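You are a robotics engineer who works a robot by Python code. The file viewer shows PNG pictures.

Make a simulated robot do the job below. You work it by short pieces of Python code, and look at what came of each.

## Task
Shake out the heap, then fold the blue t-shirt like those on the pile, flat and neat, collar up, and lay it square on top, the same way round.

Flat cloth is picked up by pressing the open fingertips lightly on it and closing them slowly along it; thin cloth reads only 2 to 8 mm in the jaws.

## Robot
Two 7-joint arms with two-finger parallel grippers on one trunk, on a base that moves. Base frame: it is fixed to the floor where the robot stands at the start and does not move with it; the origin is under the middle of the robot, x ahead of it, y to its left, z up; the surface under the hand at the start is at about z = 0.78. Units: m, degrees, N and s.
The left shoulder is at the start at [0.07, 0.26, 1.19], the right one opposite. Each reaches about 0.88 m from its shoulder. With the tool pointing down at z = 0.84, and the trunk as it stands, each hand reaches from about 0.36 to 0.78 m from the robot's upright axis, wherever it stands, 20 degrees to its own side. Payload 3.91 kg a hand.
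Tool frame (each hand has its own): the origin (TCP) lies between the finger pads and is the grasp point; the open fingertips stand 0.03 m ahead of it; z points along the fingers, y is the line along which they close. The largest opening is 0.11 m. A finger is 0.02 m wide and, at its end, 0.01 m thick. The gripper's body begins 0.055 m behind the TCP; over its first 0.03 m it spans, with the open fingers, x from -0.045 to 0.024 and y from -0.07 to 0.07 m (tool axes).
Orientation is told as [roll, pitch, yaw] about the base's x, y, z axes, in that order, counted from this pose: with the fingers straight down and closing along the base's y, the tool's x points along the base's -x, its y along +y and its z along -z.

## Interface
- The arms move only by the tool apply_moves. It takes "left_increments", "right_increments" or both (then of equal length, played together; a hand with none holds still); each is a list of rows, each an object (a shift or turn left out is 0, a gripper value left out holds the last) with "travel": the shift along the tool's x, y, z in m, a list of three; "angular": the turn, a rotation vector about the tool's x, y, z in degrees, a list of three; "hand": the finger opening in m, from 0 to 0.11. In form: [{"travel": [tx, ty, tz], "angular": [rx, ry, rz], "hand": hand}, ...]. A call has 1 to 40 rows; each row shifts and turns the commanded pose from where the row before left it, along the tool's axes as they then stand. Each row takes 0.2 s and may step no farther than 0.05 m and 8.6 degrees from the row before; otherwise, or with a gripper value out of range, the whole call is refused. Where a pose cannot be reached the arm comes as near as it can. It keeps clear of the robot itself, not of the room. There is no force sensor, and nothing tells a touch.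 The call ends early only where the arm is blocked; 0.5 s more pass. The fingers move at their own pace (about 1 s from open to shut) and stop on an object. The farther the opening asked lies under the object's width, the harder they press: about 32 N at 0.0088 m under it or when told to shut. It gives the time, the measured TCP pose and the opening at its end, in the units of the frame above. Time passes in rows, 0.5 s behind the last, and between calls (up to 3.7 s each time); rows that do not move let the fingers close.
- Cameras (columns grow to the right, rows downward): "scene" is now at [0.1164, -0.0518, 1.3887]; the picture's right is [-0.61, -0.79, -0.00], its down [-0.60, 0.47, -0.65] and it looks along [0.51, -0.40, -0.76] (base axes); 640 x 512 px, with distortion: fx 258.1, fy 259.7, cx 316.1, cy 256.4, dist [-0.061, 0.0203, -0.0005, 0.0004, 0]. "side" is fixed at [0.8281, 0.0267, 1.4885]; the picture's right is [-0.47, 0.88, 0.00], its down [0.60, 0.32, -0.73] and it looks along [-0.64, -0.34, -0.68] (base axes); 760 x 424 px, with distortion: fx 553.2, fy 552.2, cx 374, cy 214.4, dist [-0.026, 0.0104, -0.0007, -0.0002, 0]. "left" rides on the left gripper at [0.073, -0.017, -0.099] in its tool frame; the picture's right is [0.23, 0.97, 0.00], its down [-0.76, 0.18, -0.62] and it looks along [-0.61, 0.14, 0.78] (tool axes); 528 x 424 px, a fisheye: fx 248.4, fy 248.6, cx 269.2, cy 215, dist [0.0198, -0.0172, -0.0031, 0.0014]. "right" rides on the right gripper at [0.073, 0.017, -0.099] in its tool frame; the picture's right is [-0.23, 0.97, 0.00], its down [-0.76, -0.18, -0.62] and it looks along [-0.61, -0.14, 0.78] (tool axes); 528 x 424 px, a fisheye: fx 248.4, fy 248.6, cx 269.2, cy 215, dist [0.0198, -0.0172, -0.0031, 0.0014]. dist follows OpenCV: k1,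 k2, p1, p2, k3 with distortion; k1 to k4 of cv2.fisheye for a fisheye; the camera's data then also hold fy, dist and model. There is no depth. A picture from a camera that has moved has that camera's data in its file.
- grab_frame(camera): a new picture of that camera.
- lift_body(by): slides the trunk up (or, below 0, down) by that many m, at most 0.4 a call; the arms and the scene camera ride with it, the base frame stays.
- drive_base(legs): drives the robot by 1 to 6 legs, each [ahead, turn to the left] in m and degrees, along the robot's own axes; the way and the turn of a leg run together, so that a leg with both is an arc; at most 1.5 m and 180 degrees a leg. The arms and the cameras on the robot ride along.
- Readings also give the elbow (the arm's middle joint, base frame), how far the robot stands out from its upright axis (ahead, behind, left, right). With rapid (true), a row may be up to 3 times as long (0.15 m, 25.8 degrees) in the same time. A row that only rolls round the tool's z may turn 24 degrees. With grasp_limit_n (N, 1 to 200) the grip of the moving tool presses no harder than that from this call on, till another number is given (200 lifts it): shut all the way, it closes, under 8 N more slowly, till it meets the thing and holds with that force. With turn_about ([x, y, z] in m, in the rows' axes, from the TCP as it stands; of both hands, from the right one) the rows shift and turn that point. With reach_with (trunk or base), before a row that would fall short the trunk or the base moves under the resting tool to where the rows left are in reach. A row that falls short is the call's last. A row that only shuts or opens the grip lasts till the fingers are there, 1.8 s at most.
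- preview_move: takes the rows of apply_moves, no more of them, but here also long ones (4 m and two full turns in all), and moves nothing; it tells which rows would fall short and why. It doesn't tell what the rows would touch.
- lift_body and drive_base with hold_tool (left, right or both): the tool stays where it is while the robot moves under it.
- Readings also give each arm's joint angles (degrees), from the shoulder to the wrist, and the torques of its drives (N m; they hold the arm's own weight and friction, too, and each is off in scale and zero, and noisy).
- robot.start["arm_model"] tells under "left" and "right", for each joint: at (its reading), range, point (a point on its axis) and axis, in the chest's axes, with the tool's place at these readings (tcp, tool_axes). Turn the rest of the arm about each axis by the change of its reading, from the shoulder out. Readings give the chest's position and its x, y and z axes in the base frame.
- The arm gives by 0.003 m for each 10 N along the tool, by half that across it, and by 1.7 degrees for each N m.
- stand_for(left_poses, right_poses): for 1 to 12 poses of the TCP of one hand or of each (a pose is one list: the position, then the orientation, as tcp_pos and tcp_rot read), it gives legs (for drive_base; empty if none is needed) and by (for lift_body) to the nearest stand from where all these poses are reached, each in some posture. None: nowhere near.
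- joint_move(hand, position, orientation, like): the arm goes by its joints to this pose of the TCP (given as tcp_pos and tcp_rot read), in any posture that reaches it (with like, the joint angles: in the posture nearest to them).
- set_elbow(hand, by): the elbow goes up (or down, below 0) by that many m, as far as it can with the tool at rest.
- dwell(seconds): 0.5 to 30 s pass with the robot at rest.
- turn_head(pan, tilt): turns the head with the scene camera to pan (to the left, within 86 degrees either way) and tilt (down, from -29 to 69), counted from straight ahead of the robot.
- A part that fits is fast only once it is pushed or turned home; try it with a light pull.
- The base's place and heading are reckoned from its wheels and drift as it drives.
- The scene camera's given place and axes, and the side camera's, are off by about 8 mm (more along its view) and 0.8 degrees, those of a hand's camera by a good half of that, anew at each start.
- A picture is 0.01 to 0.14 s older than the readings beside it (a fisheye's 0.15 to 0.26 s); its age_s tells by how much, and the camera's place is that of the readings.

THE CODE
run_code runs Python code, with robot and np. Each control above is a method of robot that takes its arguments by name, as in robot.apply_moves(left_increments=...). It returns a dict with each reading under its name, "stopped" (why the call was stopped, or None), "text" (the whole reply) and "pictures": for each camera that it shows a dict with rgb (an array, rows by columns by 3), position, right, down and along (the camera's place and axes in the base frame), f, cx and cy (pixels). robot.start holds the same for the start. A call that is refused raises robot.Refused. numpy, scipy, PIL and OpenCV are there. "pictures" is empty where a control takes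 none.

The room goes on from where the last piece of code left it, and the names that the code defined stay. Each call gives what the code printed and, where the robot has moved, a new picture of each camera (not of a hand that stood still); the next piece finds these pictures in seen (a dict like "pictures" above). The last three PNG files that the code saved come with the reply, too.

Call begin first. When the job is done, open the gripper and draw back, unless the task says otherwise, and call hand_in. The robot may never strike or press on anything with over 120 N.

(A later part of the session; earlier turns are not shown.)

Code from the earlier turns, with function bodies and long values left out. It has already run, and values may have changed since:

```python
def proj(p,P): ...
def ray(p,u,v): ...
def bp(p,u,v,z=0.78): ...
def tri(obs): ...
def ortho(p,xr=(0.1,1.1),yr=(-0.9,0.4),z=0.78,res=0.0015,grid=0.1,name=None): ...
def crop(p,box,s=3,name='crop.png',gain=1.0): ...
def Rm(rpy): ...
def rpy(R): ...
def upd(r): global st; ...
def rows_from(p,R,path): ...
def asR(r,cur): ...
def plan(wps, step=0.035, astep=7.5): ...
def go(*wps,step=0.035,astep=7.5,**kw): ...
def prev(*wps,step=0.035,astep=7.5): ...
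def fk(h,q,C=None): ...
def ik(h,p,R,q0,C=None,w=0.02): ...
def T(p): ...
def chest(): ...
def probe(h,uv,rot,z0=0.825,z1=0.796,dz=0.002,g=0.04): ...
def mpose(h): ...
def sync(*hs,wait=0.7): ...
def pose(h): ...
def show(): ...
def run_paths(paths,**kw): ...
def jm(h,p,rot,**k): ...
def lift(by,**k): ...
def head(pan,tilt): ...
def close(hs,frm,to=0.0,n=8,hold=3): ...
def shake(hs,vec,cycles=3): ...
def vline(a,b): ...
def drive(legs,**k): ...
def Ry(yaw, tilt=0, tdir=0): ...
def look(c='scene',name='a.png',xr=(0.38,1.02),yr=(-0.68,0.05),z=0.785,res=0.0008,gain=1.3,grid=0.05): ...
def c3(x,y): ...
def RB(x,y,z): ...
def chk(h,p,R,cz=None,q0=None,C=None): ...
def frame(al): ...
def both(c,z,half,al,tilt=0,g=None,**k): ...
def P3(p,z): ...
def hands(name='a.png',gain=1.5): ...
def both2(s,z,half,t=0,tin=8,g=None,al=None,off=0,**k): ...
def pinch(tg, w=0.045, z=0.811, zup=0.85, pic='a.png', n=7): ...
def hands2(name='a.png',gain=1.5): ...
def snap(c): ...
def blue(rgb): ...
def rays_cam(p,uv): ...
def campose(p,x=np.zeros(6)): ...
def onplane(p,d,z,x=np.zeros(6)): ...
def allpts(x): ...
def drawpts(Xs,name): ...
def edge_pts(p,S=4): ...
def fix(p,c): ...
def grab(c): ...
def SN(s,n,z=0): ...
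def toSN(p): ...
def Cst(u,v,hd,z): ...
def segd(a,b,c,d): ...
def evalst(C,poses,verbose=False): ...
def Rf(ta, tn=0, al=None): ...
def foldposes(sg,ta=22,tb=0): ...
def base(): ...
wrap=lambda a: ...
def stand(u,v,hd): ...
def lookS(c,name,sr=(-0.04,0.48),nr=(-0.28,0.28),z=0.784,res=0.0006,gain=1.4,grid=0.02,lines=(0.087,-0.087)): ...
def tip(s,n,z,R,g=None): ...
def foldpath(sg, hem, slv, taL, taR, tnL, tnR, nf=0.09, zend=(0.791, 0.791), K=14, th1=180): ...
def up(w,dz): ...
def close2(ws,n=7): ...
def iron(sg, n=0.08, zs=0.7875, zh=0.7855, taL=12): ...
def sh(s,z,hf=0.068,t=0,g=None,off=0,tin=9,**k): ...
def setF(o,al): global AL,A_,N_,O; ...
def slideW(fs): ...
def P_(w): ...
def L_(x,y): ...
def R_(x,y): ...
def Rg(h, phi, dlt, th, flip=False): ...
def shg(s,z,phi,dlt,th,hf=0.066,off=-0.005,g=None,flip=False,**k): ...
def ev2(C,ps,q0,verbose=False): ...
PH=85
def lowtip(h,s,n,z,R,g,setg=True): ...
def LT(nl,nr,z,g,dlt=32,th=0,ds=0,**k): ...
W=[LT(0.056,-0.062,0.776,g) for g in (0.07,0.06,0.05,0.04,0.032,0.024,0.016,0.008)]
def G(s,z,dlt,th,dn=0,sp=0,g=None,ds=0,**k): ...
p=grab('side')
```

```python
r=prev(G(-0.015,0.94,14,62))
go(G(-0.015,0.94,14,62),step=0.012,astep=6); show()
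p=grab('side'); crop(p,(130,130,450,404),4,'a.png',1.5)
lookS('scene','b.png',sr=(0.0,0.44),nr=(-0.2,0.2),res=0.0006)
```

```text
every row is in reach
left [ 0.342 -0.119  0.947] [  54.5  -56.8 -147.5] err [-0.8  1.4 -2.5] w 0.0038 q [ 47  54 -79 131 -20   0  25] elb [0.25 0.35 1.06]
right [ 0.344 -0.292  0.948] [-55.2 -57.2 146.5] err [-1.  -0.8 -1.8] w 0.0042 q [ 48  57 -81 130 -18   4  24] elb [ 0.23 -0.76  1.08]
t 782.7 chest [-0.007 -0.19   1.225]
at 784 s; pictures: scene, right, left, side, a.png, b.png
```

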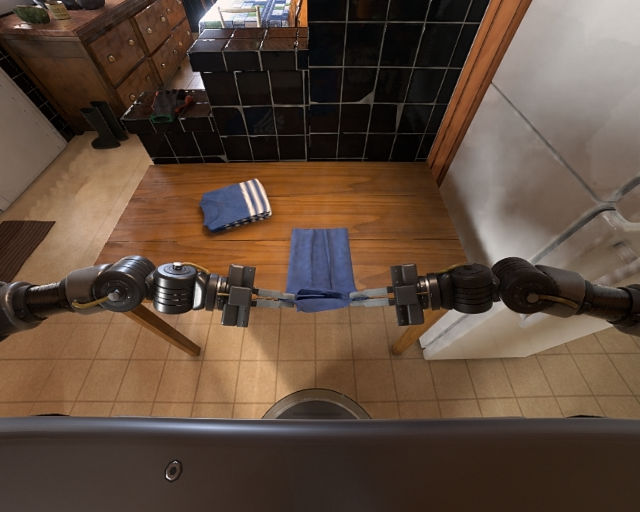

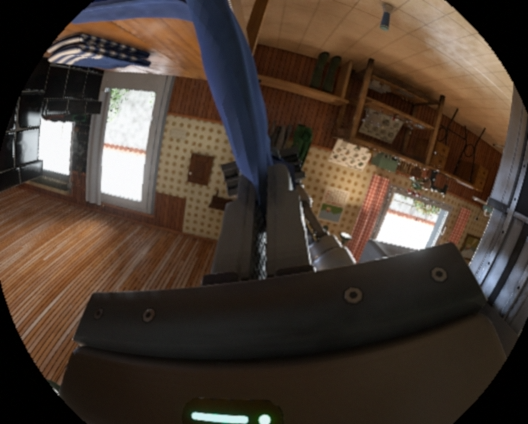

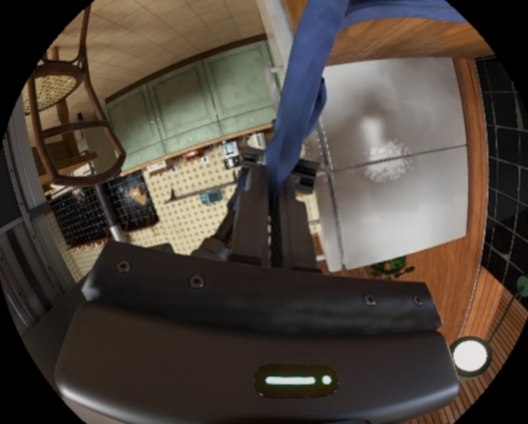

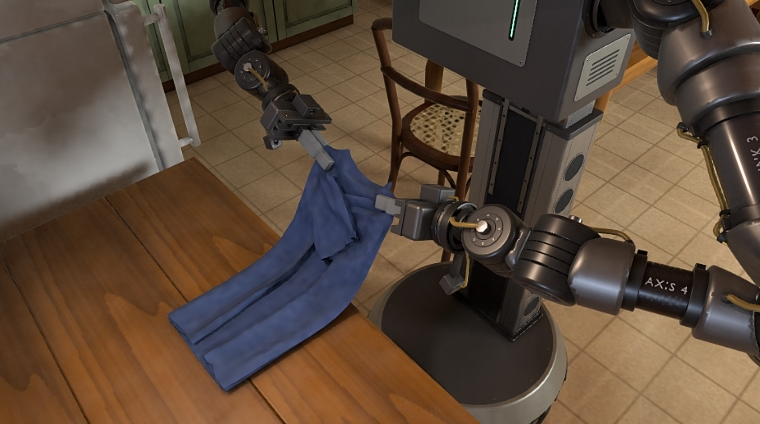

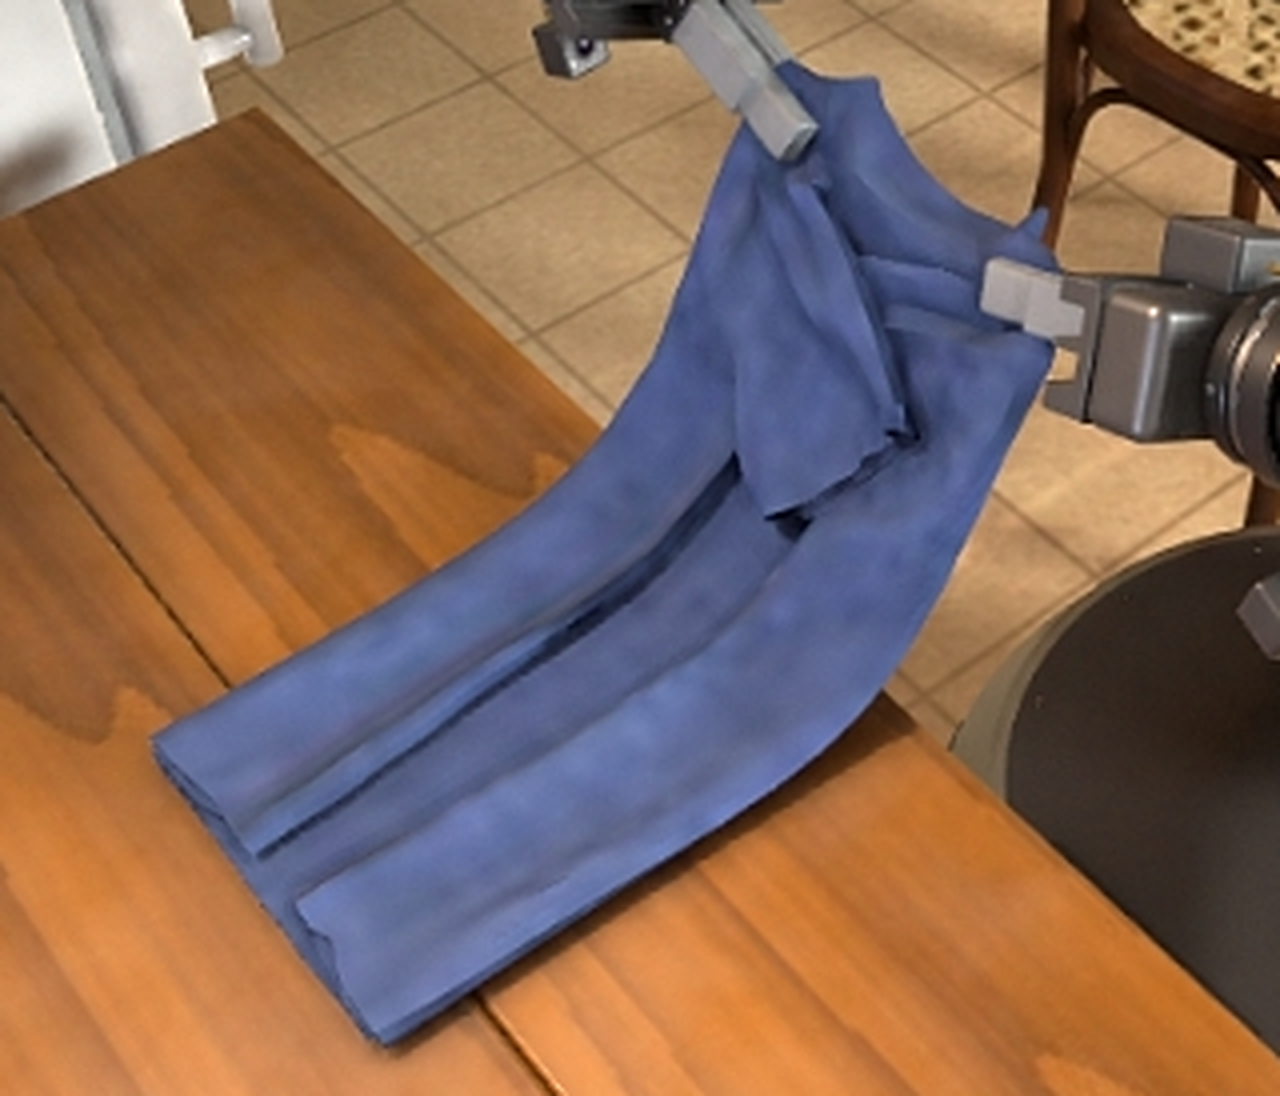

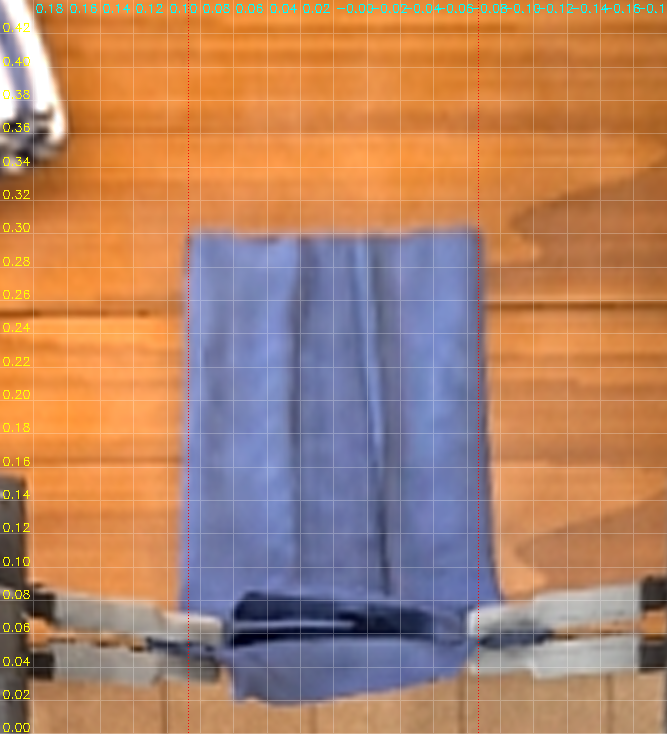

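```python
W1=[G(0.03,0.96,12,75),G(0.08,0.965,10,90),G(0.125,0.948,13,108),G(0.165,0.915,18,125)]
W2=[G(0.205,0.875,24,142),G(0.238,0.84,30,158),G(0.262,0.812,36,172)]
r=prev(*W1,*W2)
go(*W1[:2],step=0.014,astep=6); show()
go(*W1[2:],step=0.014,astep=6); show()
p=grab('side'); crop(p,(130,130,450,404),4,'a.png',1.5)
lookS('scene','b.png',sr=(0.0,0.44),nr=(-0.2,0.2),res=0.0006)
```

```text
every row is in reach
left [ 0.437 -0.121  0.972] [ -0.7 -74.8 -90. ] err [-1.7 -0.5 -0.9] w 0.0038 q [ 55  48 -76 115 -24  16  57] elb [0.3  0.33 1.07]
right [ 0.44  -0.293  0.971] [ -0.1 -75.3  89.5] err [-1.2 -0.1 -1.8] w 0.0042 q [ 56  51 -78 114 -22  20  56] elb [ 0.28 -0.73  1.09]
t 791.8 chest [-0.008 -0.191  1.224]
left [ 0.524 -0.124  0.925] [-55.1 -49.2 -31.5] err [-1.5 -0.4 -1.4] w 0.0038 q [ 60  38 -76  90 -37  26  82] elb [0.35 0.27 1.08]
right [ 0.527 -0.293  0.924] [ 55.3 -49.2  29.7] err [-0.3  0.1 -2.1] w 0.0042 q [ 61  40 -78  89 -36  30  82] elb [ 0.33 -0.67  1.09]
t 794.1 chest [-0.008 -0.191  1.23 ]
at 794 s; pictures: scene, right, left, side, a.png, b.png
```

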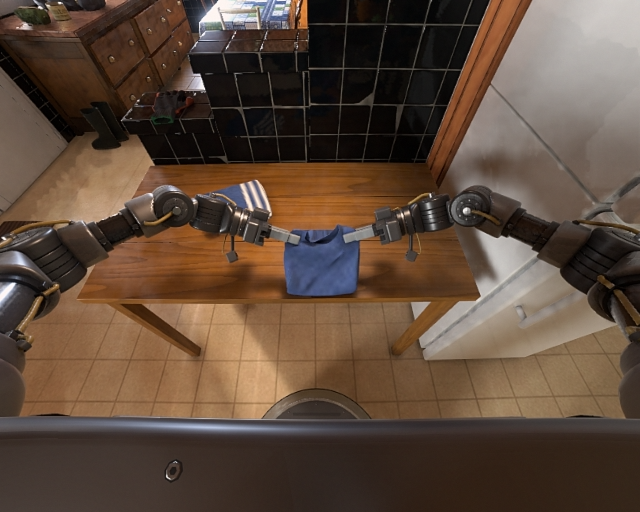

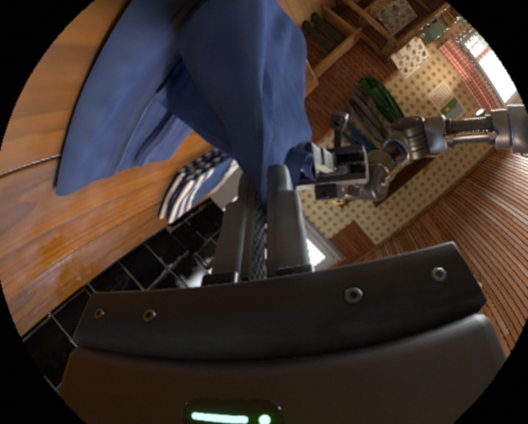

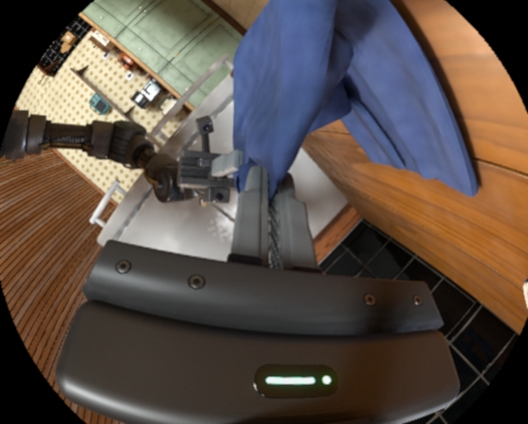

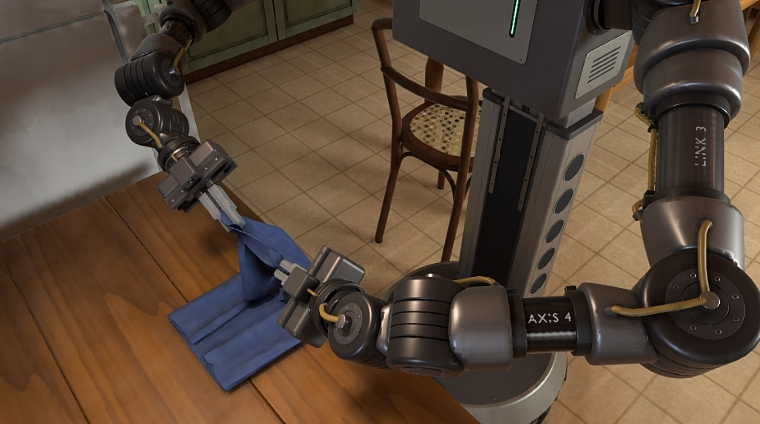

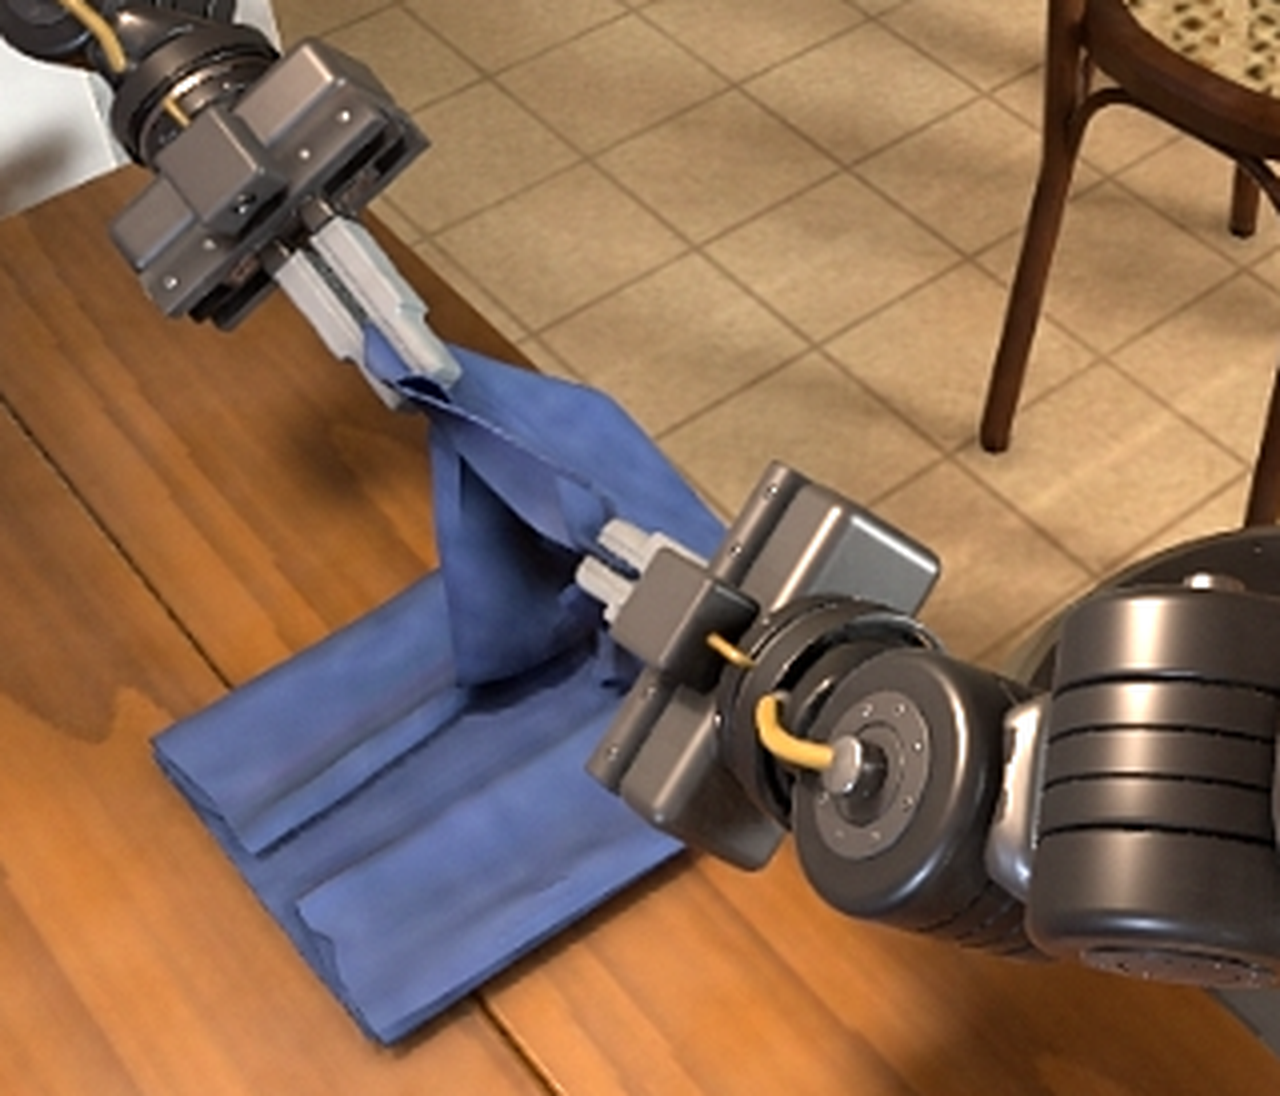

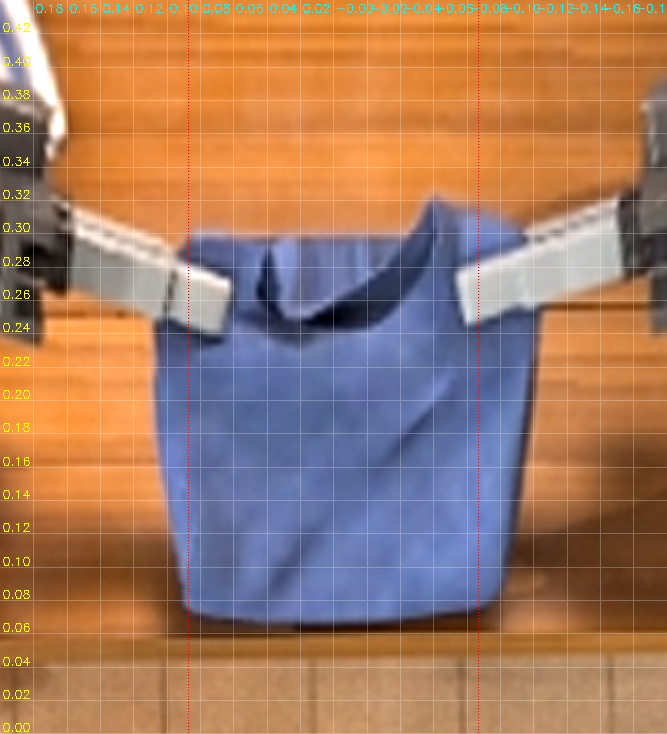

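```python
go(G(0.205,0.875,24,142,sp=0.002),G(0.235,0.845,28,158,sp=0.003),step=0.012,astep=6); show()
p=grab('side'); crop(p,(130,200,370,404),5,'a.png',1.6)
p=grab('scene'); crop(p,(260,200,390,310),9,'b.png',1.4)
hands('c.png',1.8)
```

```text
left [ 0.594 -0.122  0.857] [-58.3 -19.1 -16.6] err [-2.4  0.9 -3. ] w 0.0038 q [ 64  24 -80  59 -49  35  98] elb [0.39 0.19 1.08]
right [ 0.596 -0.295  0.86 ] [ 58.3 -18.7  15.3] err [-1.6 -0.5  0.4] w 0.0042 q [ 66  25 -82  58 -49  38  98] elb [ 0.38 -0.59  1.09]
t 796.6 chest [-0.007 -0.191  1.23 ]
at 797 s; pictures: scene, right, left, side, a.png, b.png, c.png
```

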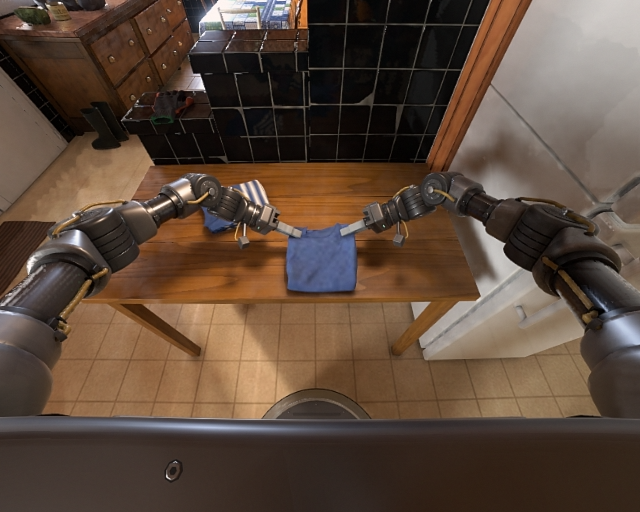

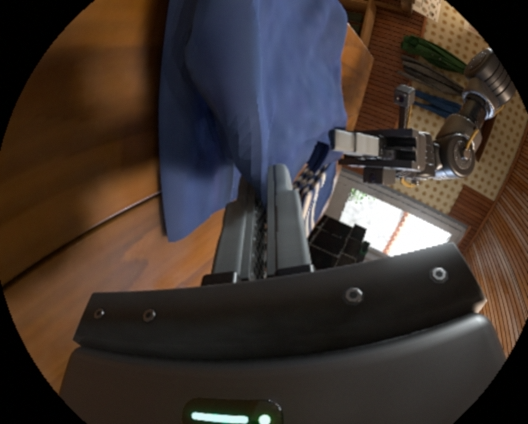

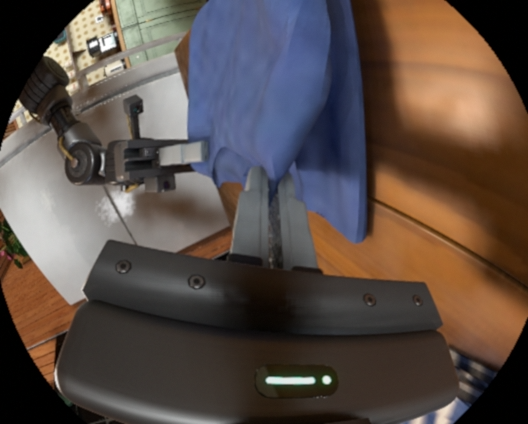

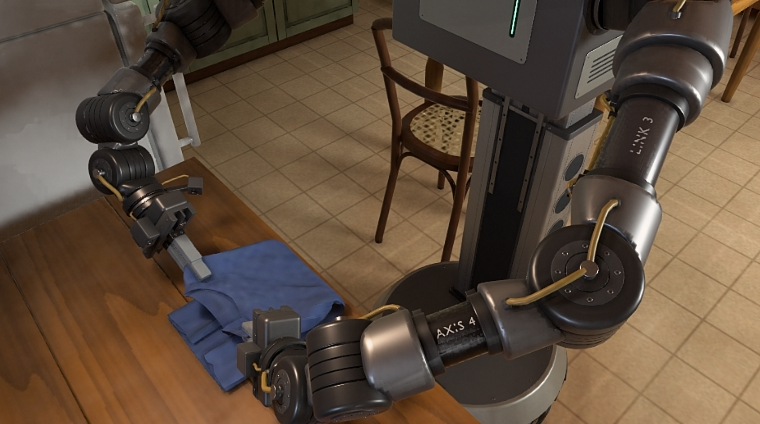

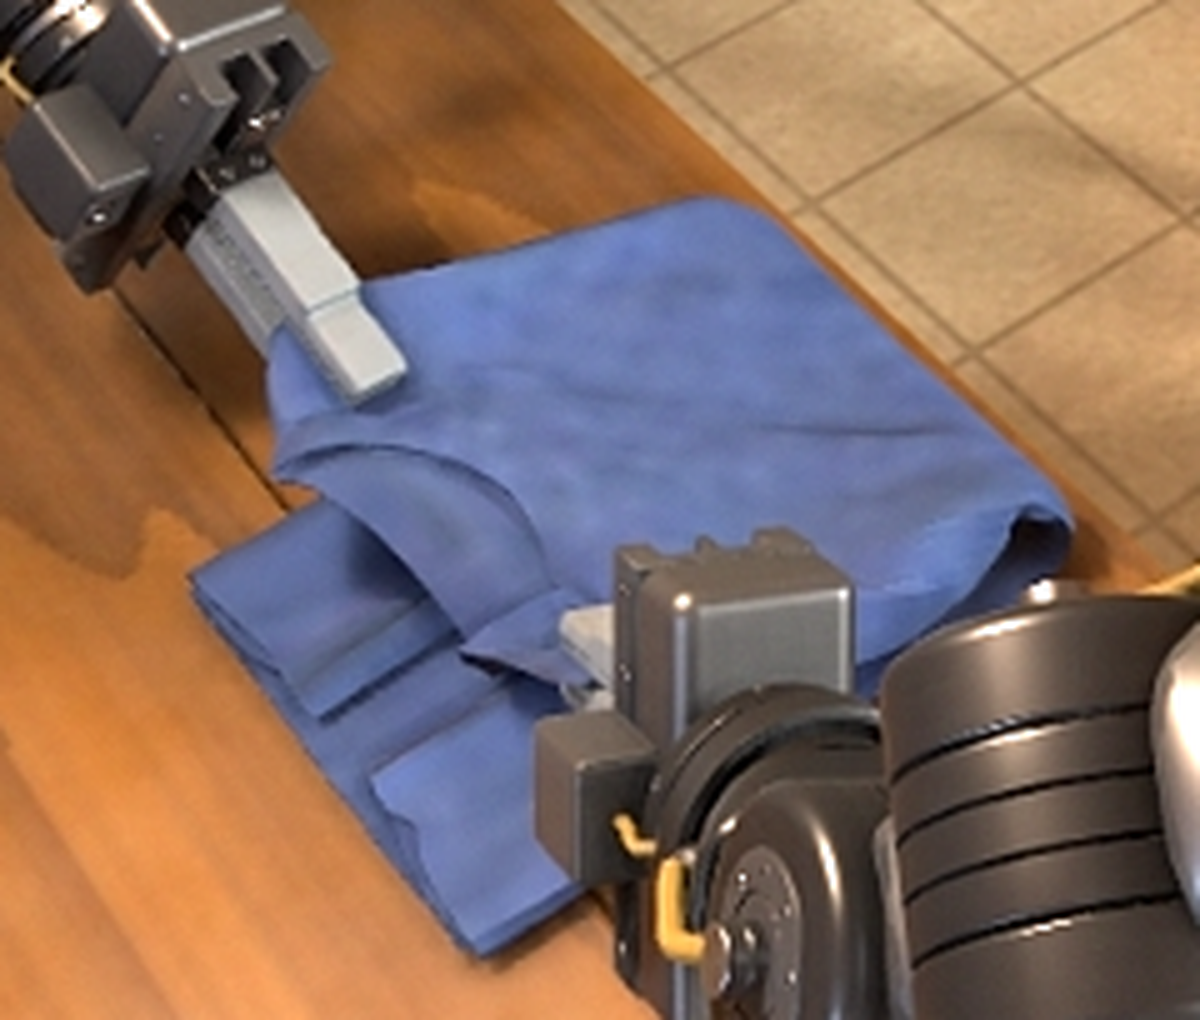

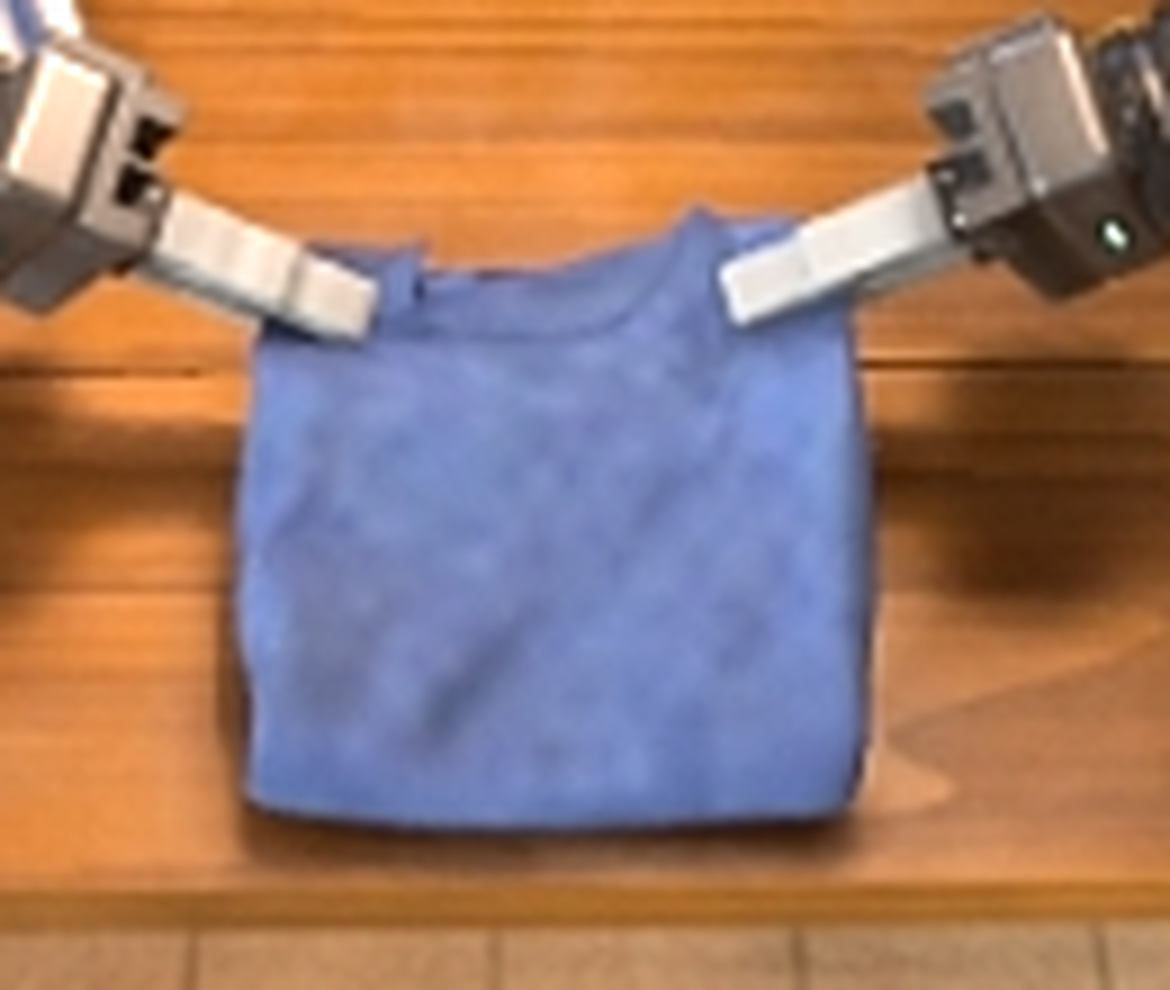

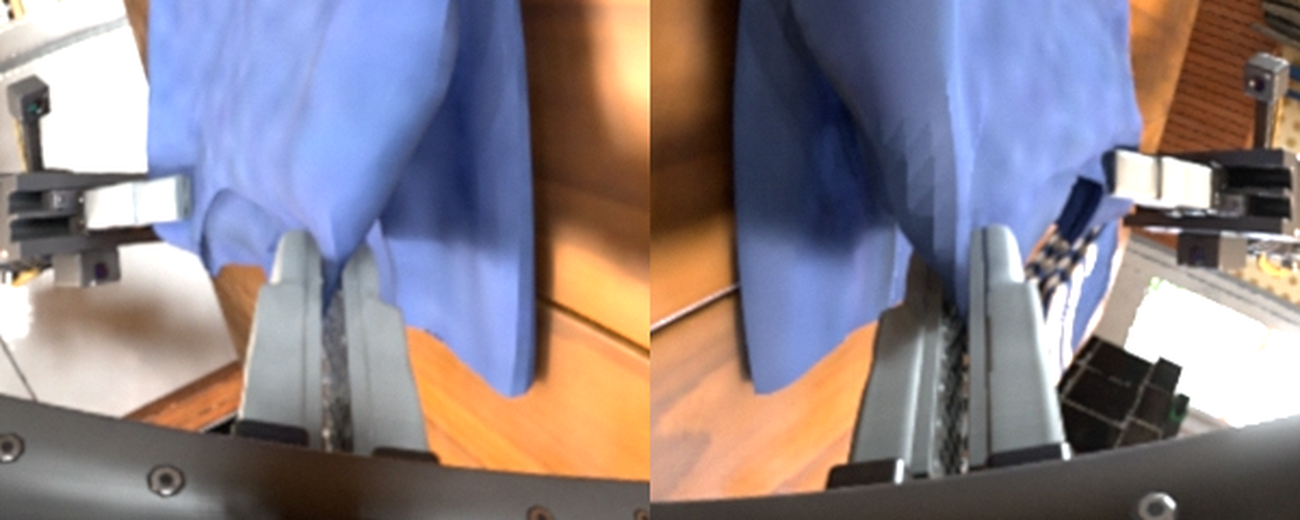

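```python
W=[G(0.258,0.828,32,168,sp=0.003,dn=0.002),G(0.274,0.808,36,178,sp=0.003,dn=0.002)]
r=prev(*W)
if 'short' not in r['text']:
    go(*W,dict(left=(None,),n=1),step=0.008,astep=5); show()
p=grab('side'); crop(p,(130,200,370,404),5,'a.png',1.6)
lookS('scene','b.png',sr=(0.04,0.38),nr=(-0.17,0.2),res=0.0004,z=0.795)
hands('c.png',1.8)
```

```text
every row is in reach
left [ 0.635 -0.123  0.825] [-53.9  -1.7  -6.8] err [-0.3  0.  -0.4] w 0.0038 q [ 69  10 -91  30 -53  46 108] elb [0.42 0.1  1.1 ]
right [ 0.634 -0.291  0.823] [54.1 -1.3  5.4] err [-2.6  0.4 -3. ] w 0.0042 q [ 70  11 -95  30 -50  50 111] elb [ 0.41 -0.5   1.1 ]
t 798.8 chest [-0.007 -0.192  1.23 ]
at 799 s; pictures: scene, right, left, side, a.png, b.png, c.png
```

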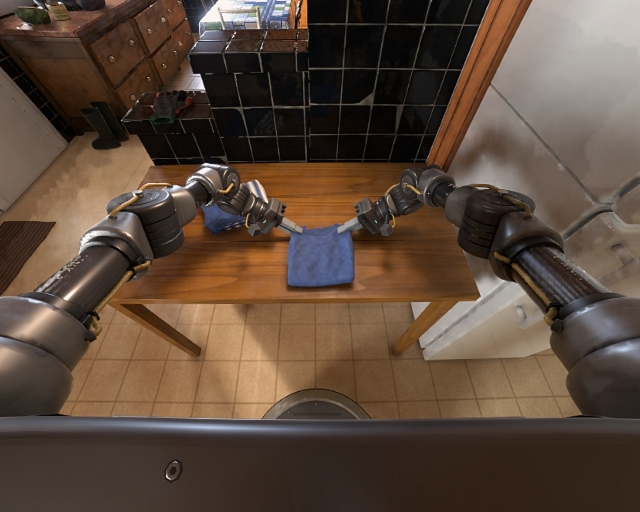

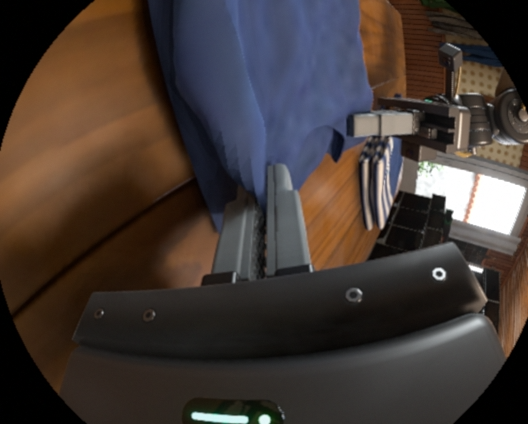

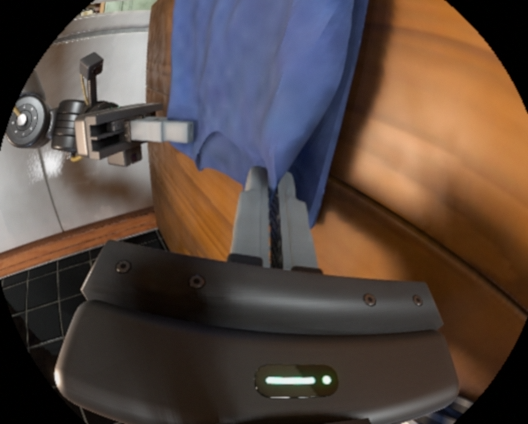

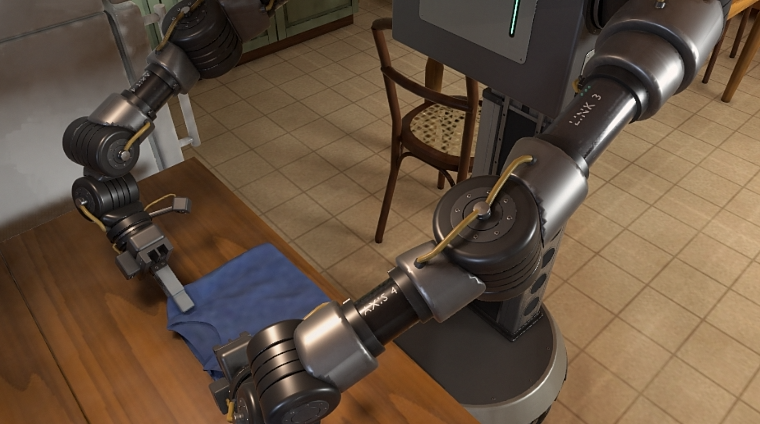

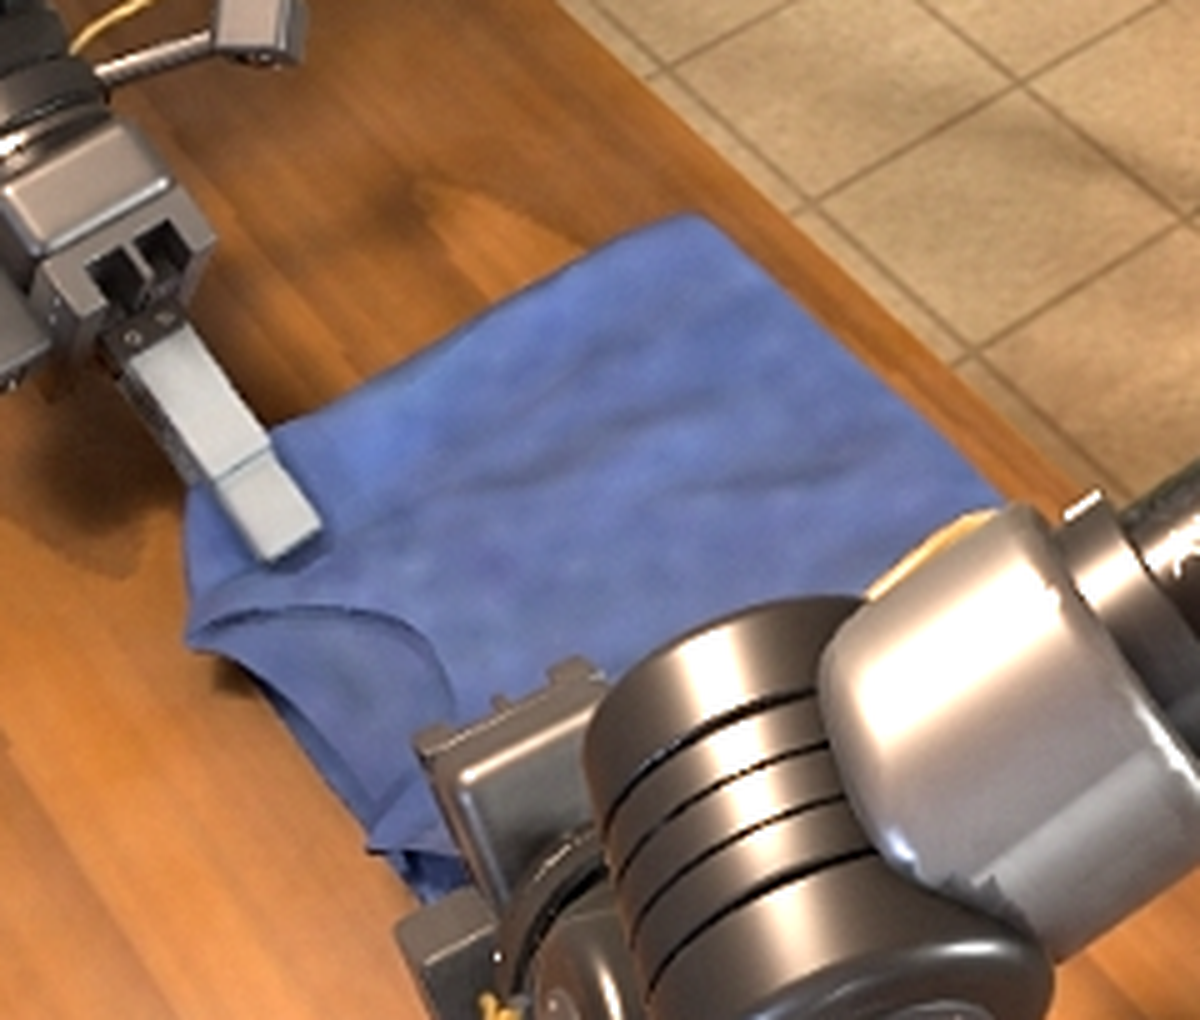

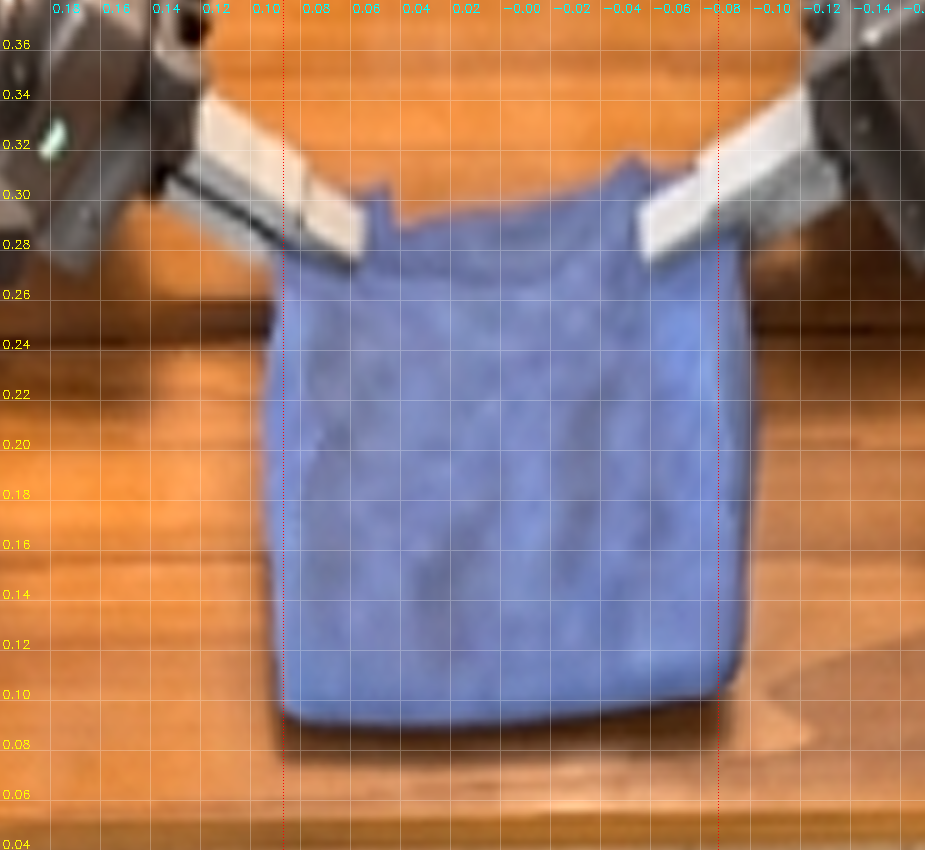

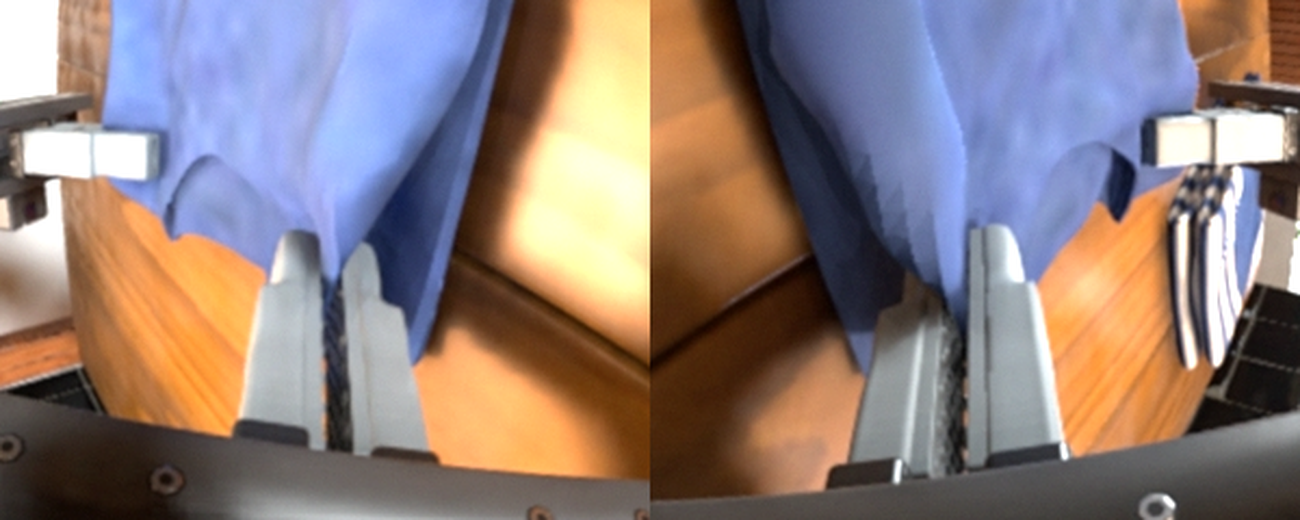

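```python
go(G(0.275,0.806,36,180,sp=0.002,dn=0.005,ds=0.004),dict(left=(None,),n=1),step=0.005); show()
lookS('scene','a.png',sr=(0.04,0.38),nr=(-0.17,0.2),res=0.0004,z=0.80)
def LT2(dn,z,g,**k):
    return dict(left=lowtip('left',0.277,0.061+dn,z,Rg('left',PH,36,180),g),right=lowtip('right',0.273,-0.057-dn,z,Rg('right',PH,36,180),g),**k)
go(LT2(0.001,0.804,0.010),LT2(0.001,0.804,0.018),dict(left=(None,),n=3)); show()
go(LT2(0.02,0.809,0.018),LT2(0.045,0.82,0.018),LT2(0.06,0.85,0.018),step=0.008); show()
go(dict(left=tip(0.2,0.16,0.92,Rg('left',PH,50,180)),right=tip(0.2,-0.14,0.92,Rg('right',PH,50,180)))); show()
p=grab('side'); crop(p,(130,200,370,404),5,'b.png',1.6)
lookS('scene','c.png',sr=(0.04,0.38),nr=(-0.17,0.2),res=0.0004,z=0.797)
```

```text
left [ 0.638 -0.121  0.821] [-54.2   0.1  -5.9] err [-1.7  0.1 -2.2] w 0.0037 q [ 70   7 -97  24 -50  52 112] elb [0.42 0.08 1.1 ]
right [ 0.631 -0.286  0.821] [54.1  0.3  4.3] err [-2.9  1.1 -2.3] w 0.0039 q [ 69  12 -93  32 -51  47 112] elb [ 0.41 -0.5   1.09]
t 799.7 chest [-0.006 -0.191  1.23 ]
left [ 0.639 -0.125  0.827] [-54.2   0.   -5.9] err [-0.6  0.5 -1.8] w 0.0177 q [ 70   8 -94  26 -52  50 111] elb [0.42 0.08 1.1 ]
right [ 0.63  -0.283  0.826] [54.1  0.3  4.3] err [-3.8 -0.  -3. ] w 0.0176 q [ 69  12 -92  33 -52  46 112] elb [ 0.41 -0.5   1.09]
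t 800.8 chest [-0.006 -0.191  1.23 ]
left [ 0.639 -0.065  0.875] [-54.2   0.   -5.8] err [-1.1  1.5 -0.2] w 0.0176 q [ 73  18 -87  37 -62  45 107] elb [0.42 0.15 1.12]
right [ 0.633 -0.343  0.874] [54.1  0.3  4.3] err [-0.2 -1.1 -1.1] w 0.0175 q [ 73  21 -88  42 -59  44 110] elb [ 0.41 -0.56  1.12]
t 803.7 chest [-0.006 -0.192  1.23 ]
left [ 0.563 -0.025  0.942] [-40.   -0.1  -5.6] err [-0.8  1.4 -0.7] w 0.0176 q [ 72  37 -71  82 -71  16 129] elb [0.38 0.27 1.14]
right [ 0.56  -0.365  0.941] [40.1  0.   4.1] err [ 0.   0.1 -1.8] w 0.0175 q [ 73  37 -73  84 -69  17 131] elb [ 0.37 -0.66  1.14]
t 805.2 chest [-0.007 -0.192  1.23 ]
at 805 s; pictures: scene, right, left, side, a.png, b.png, c.png
```

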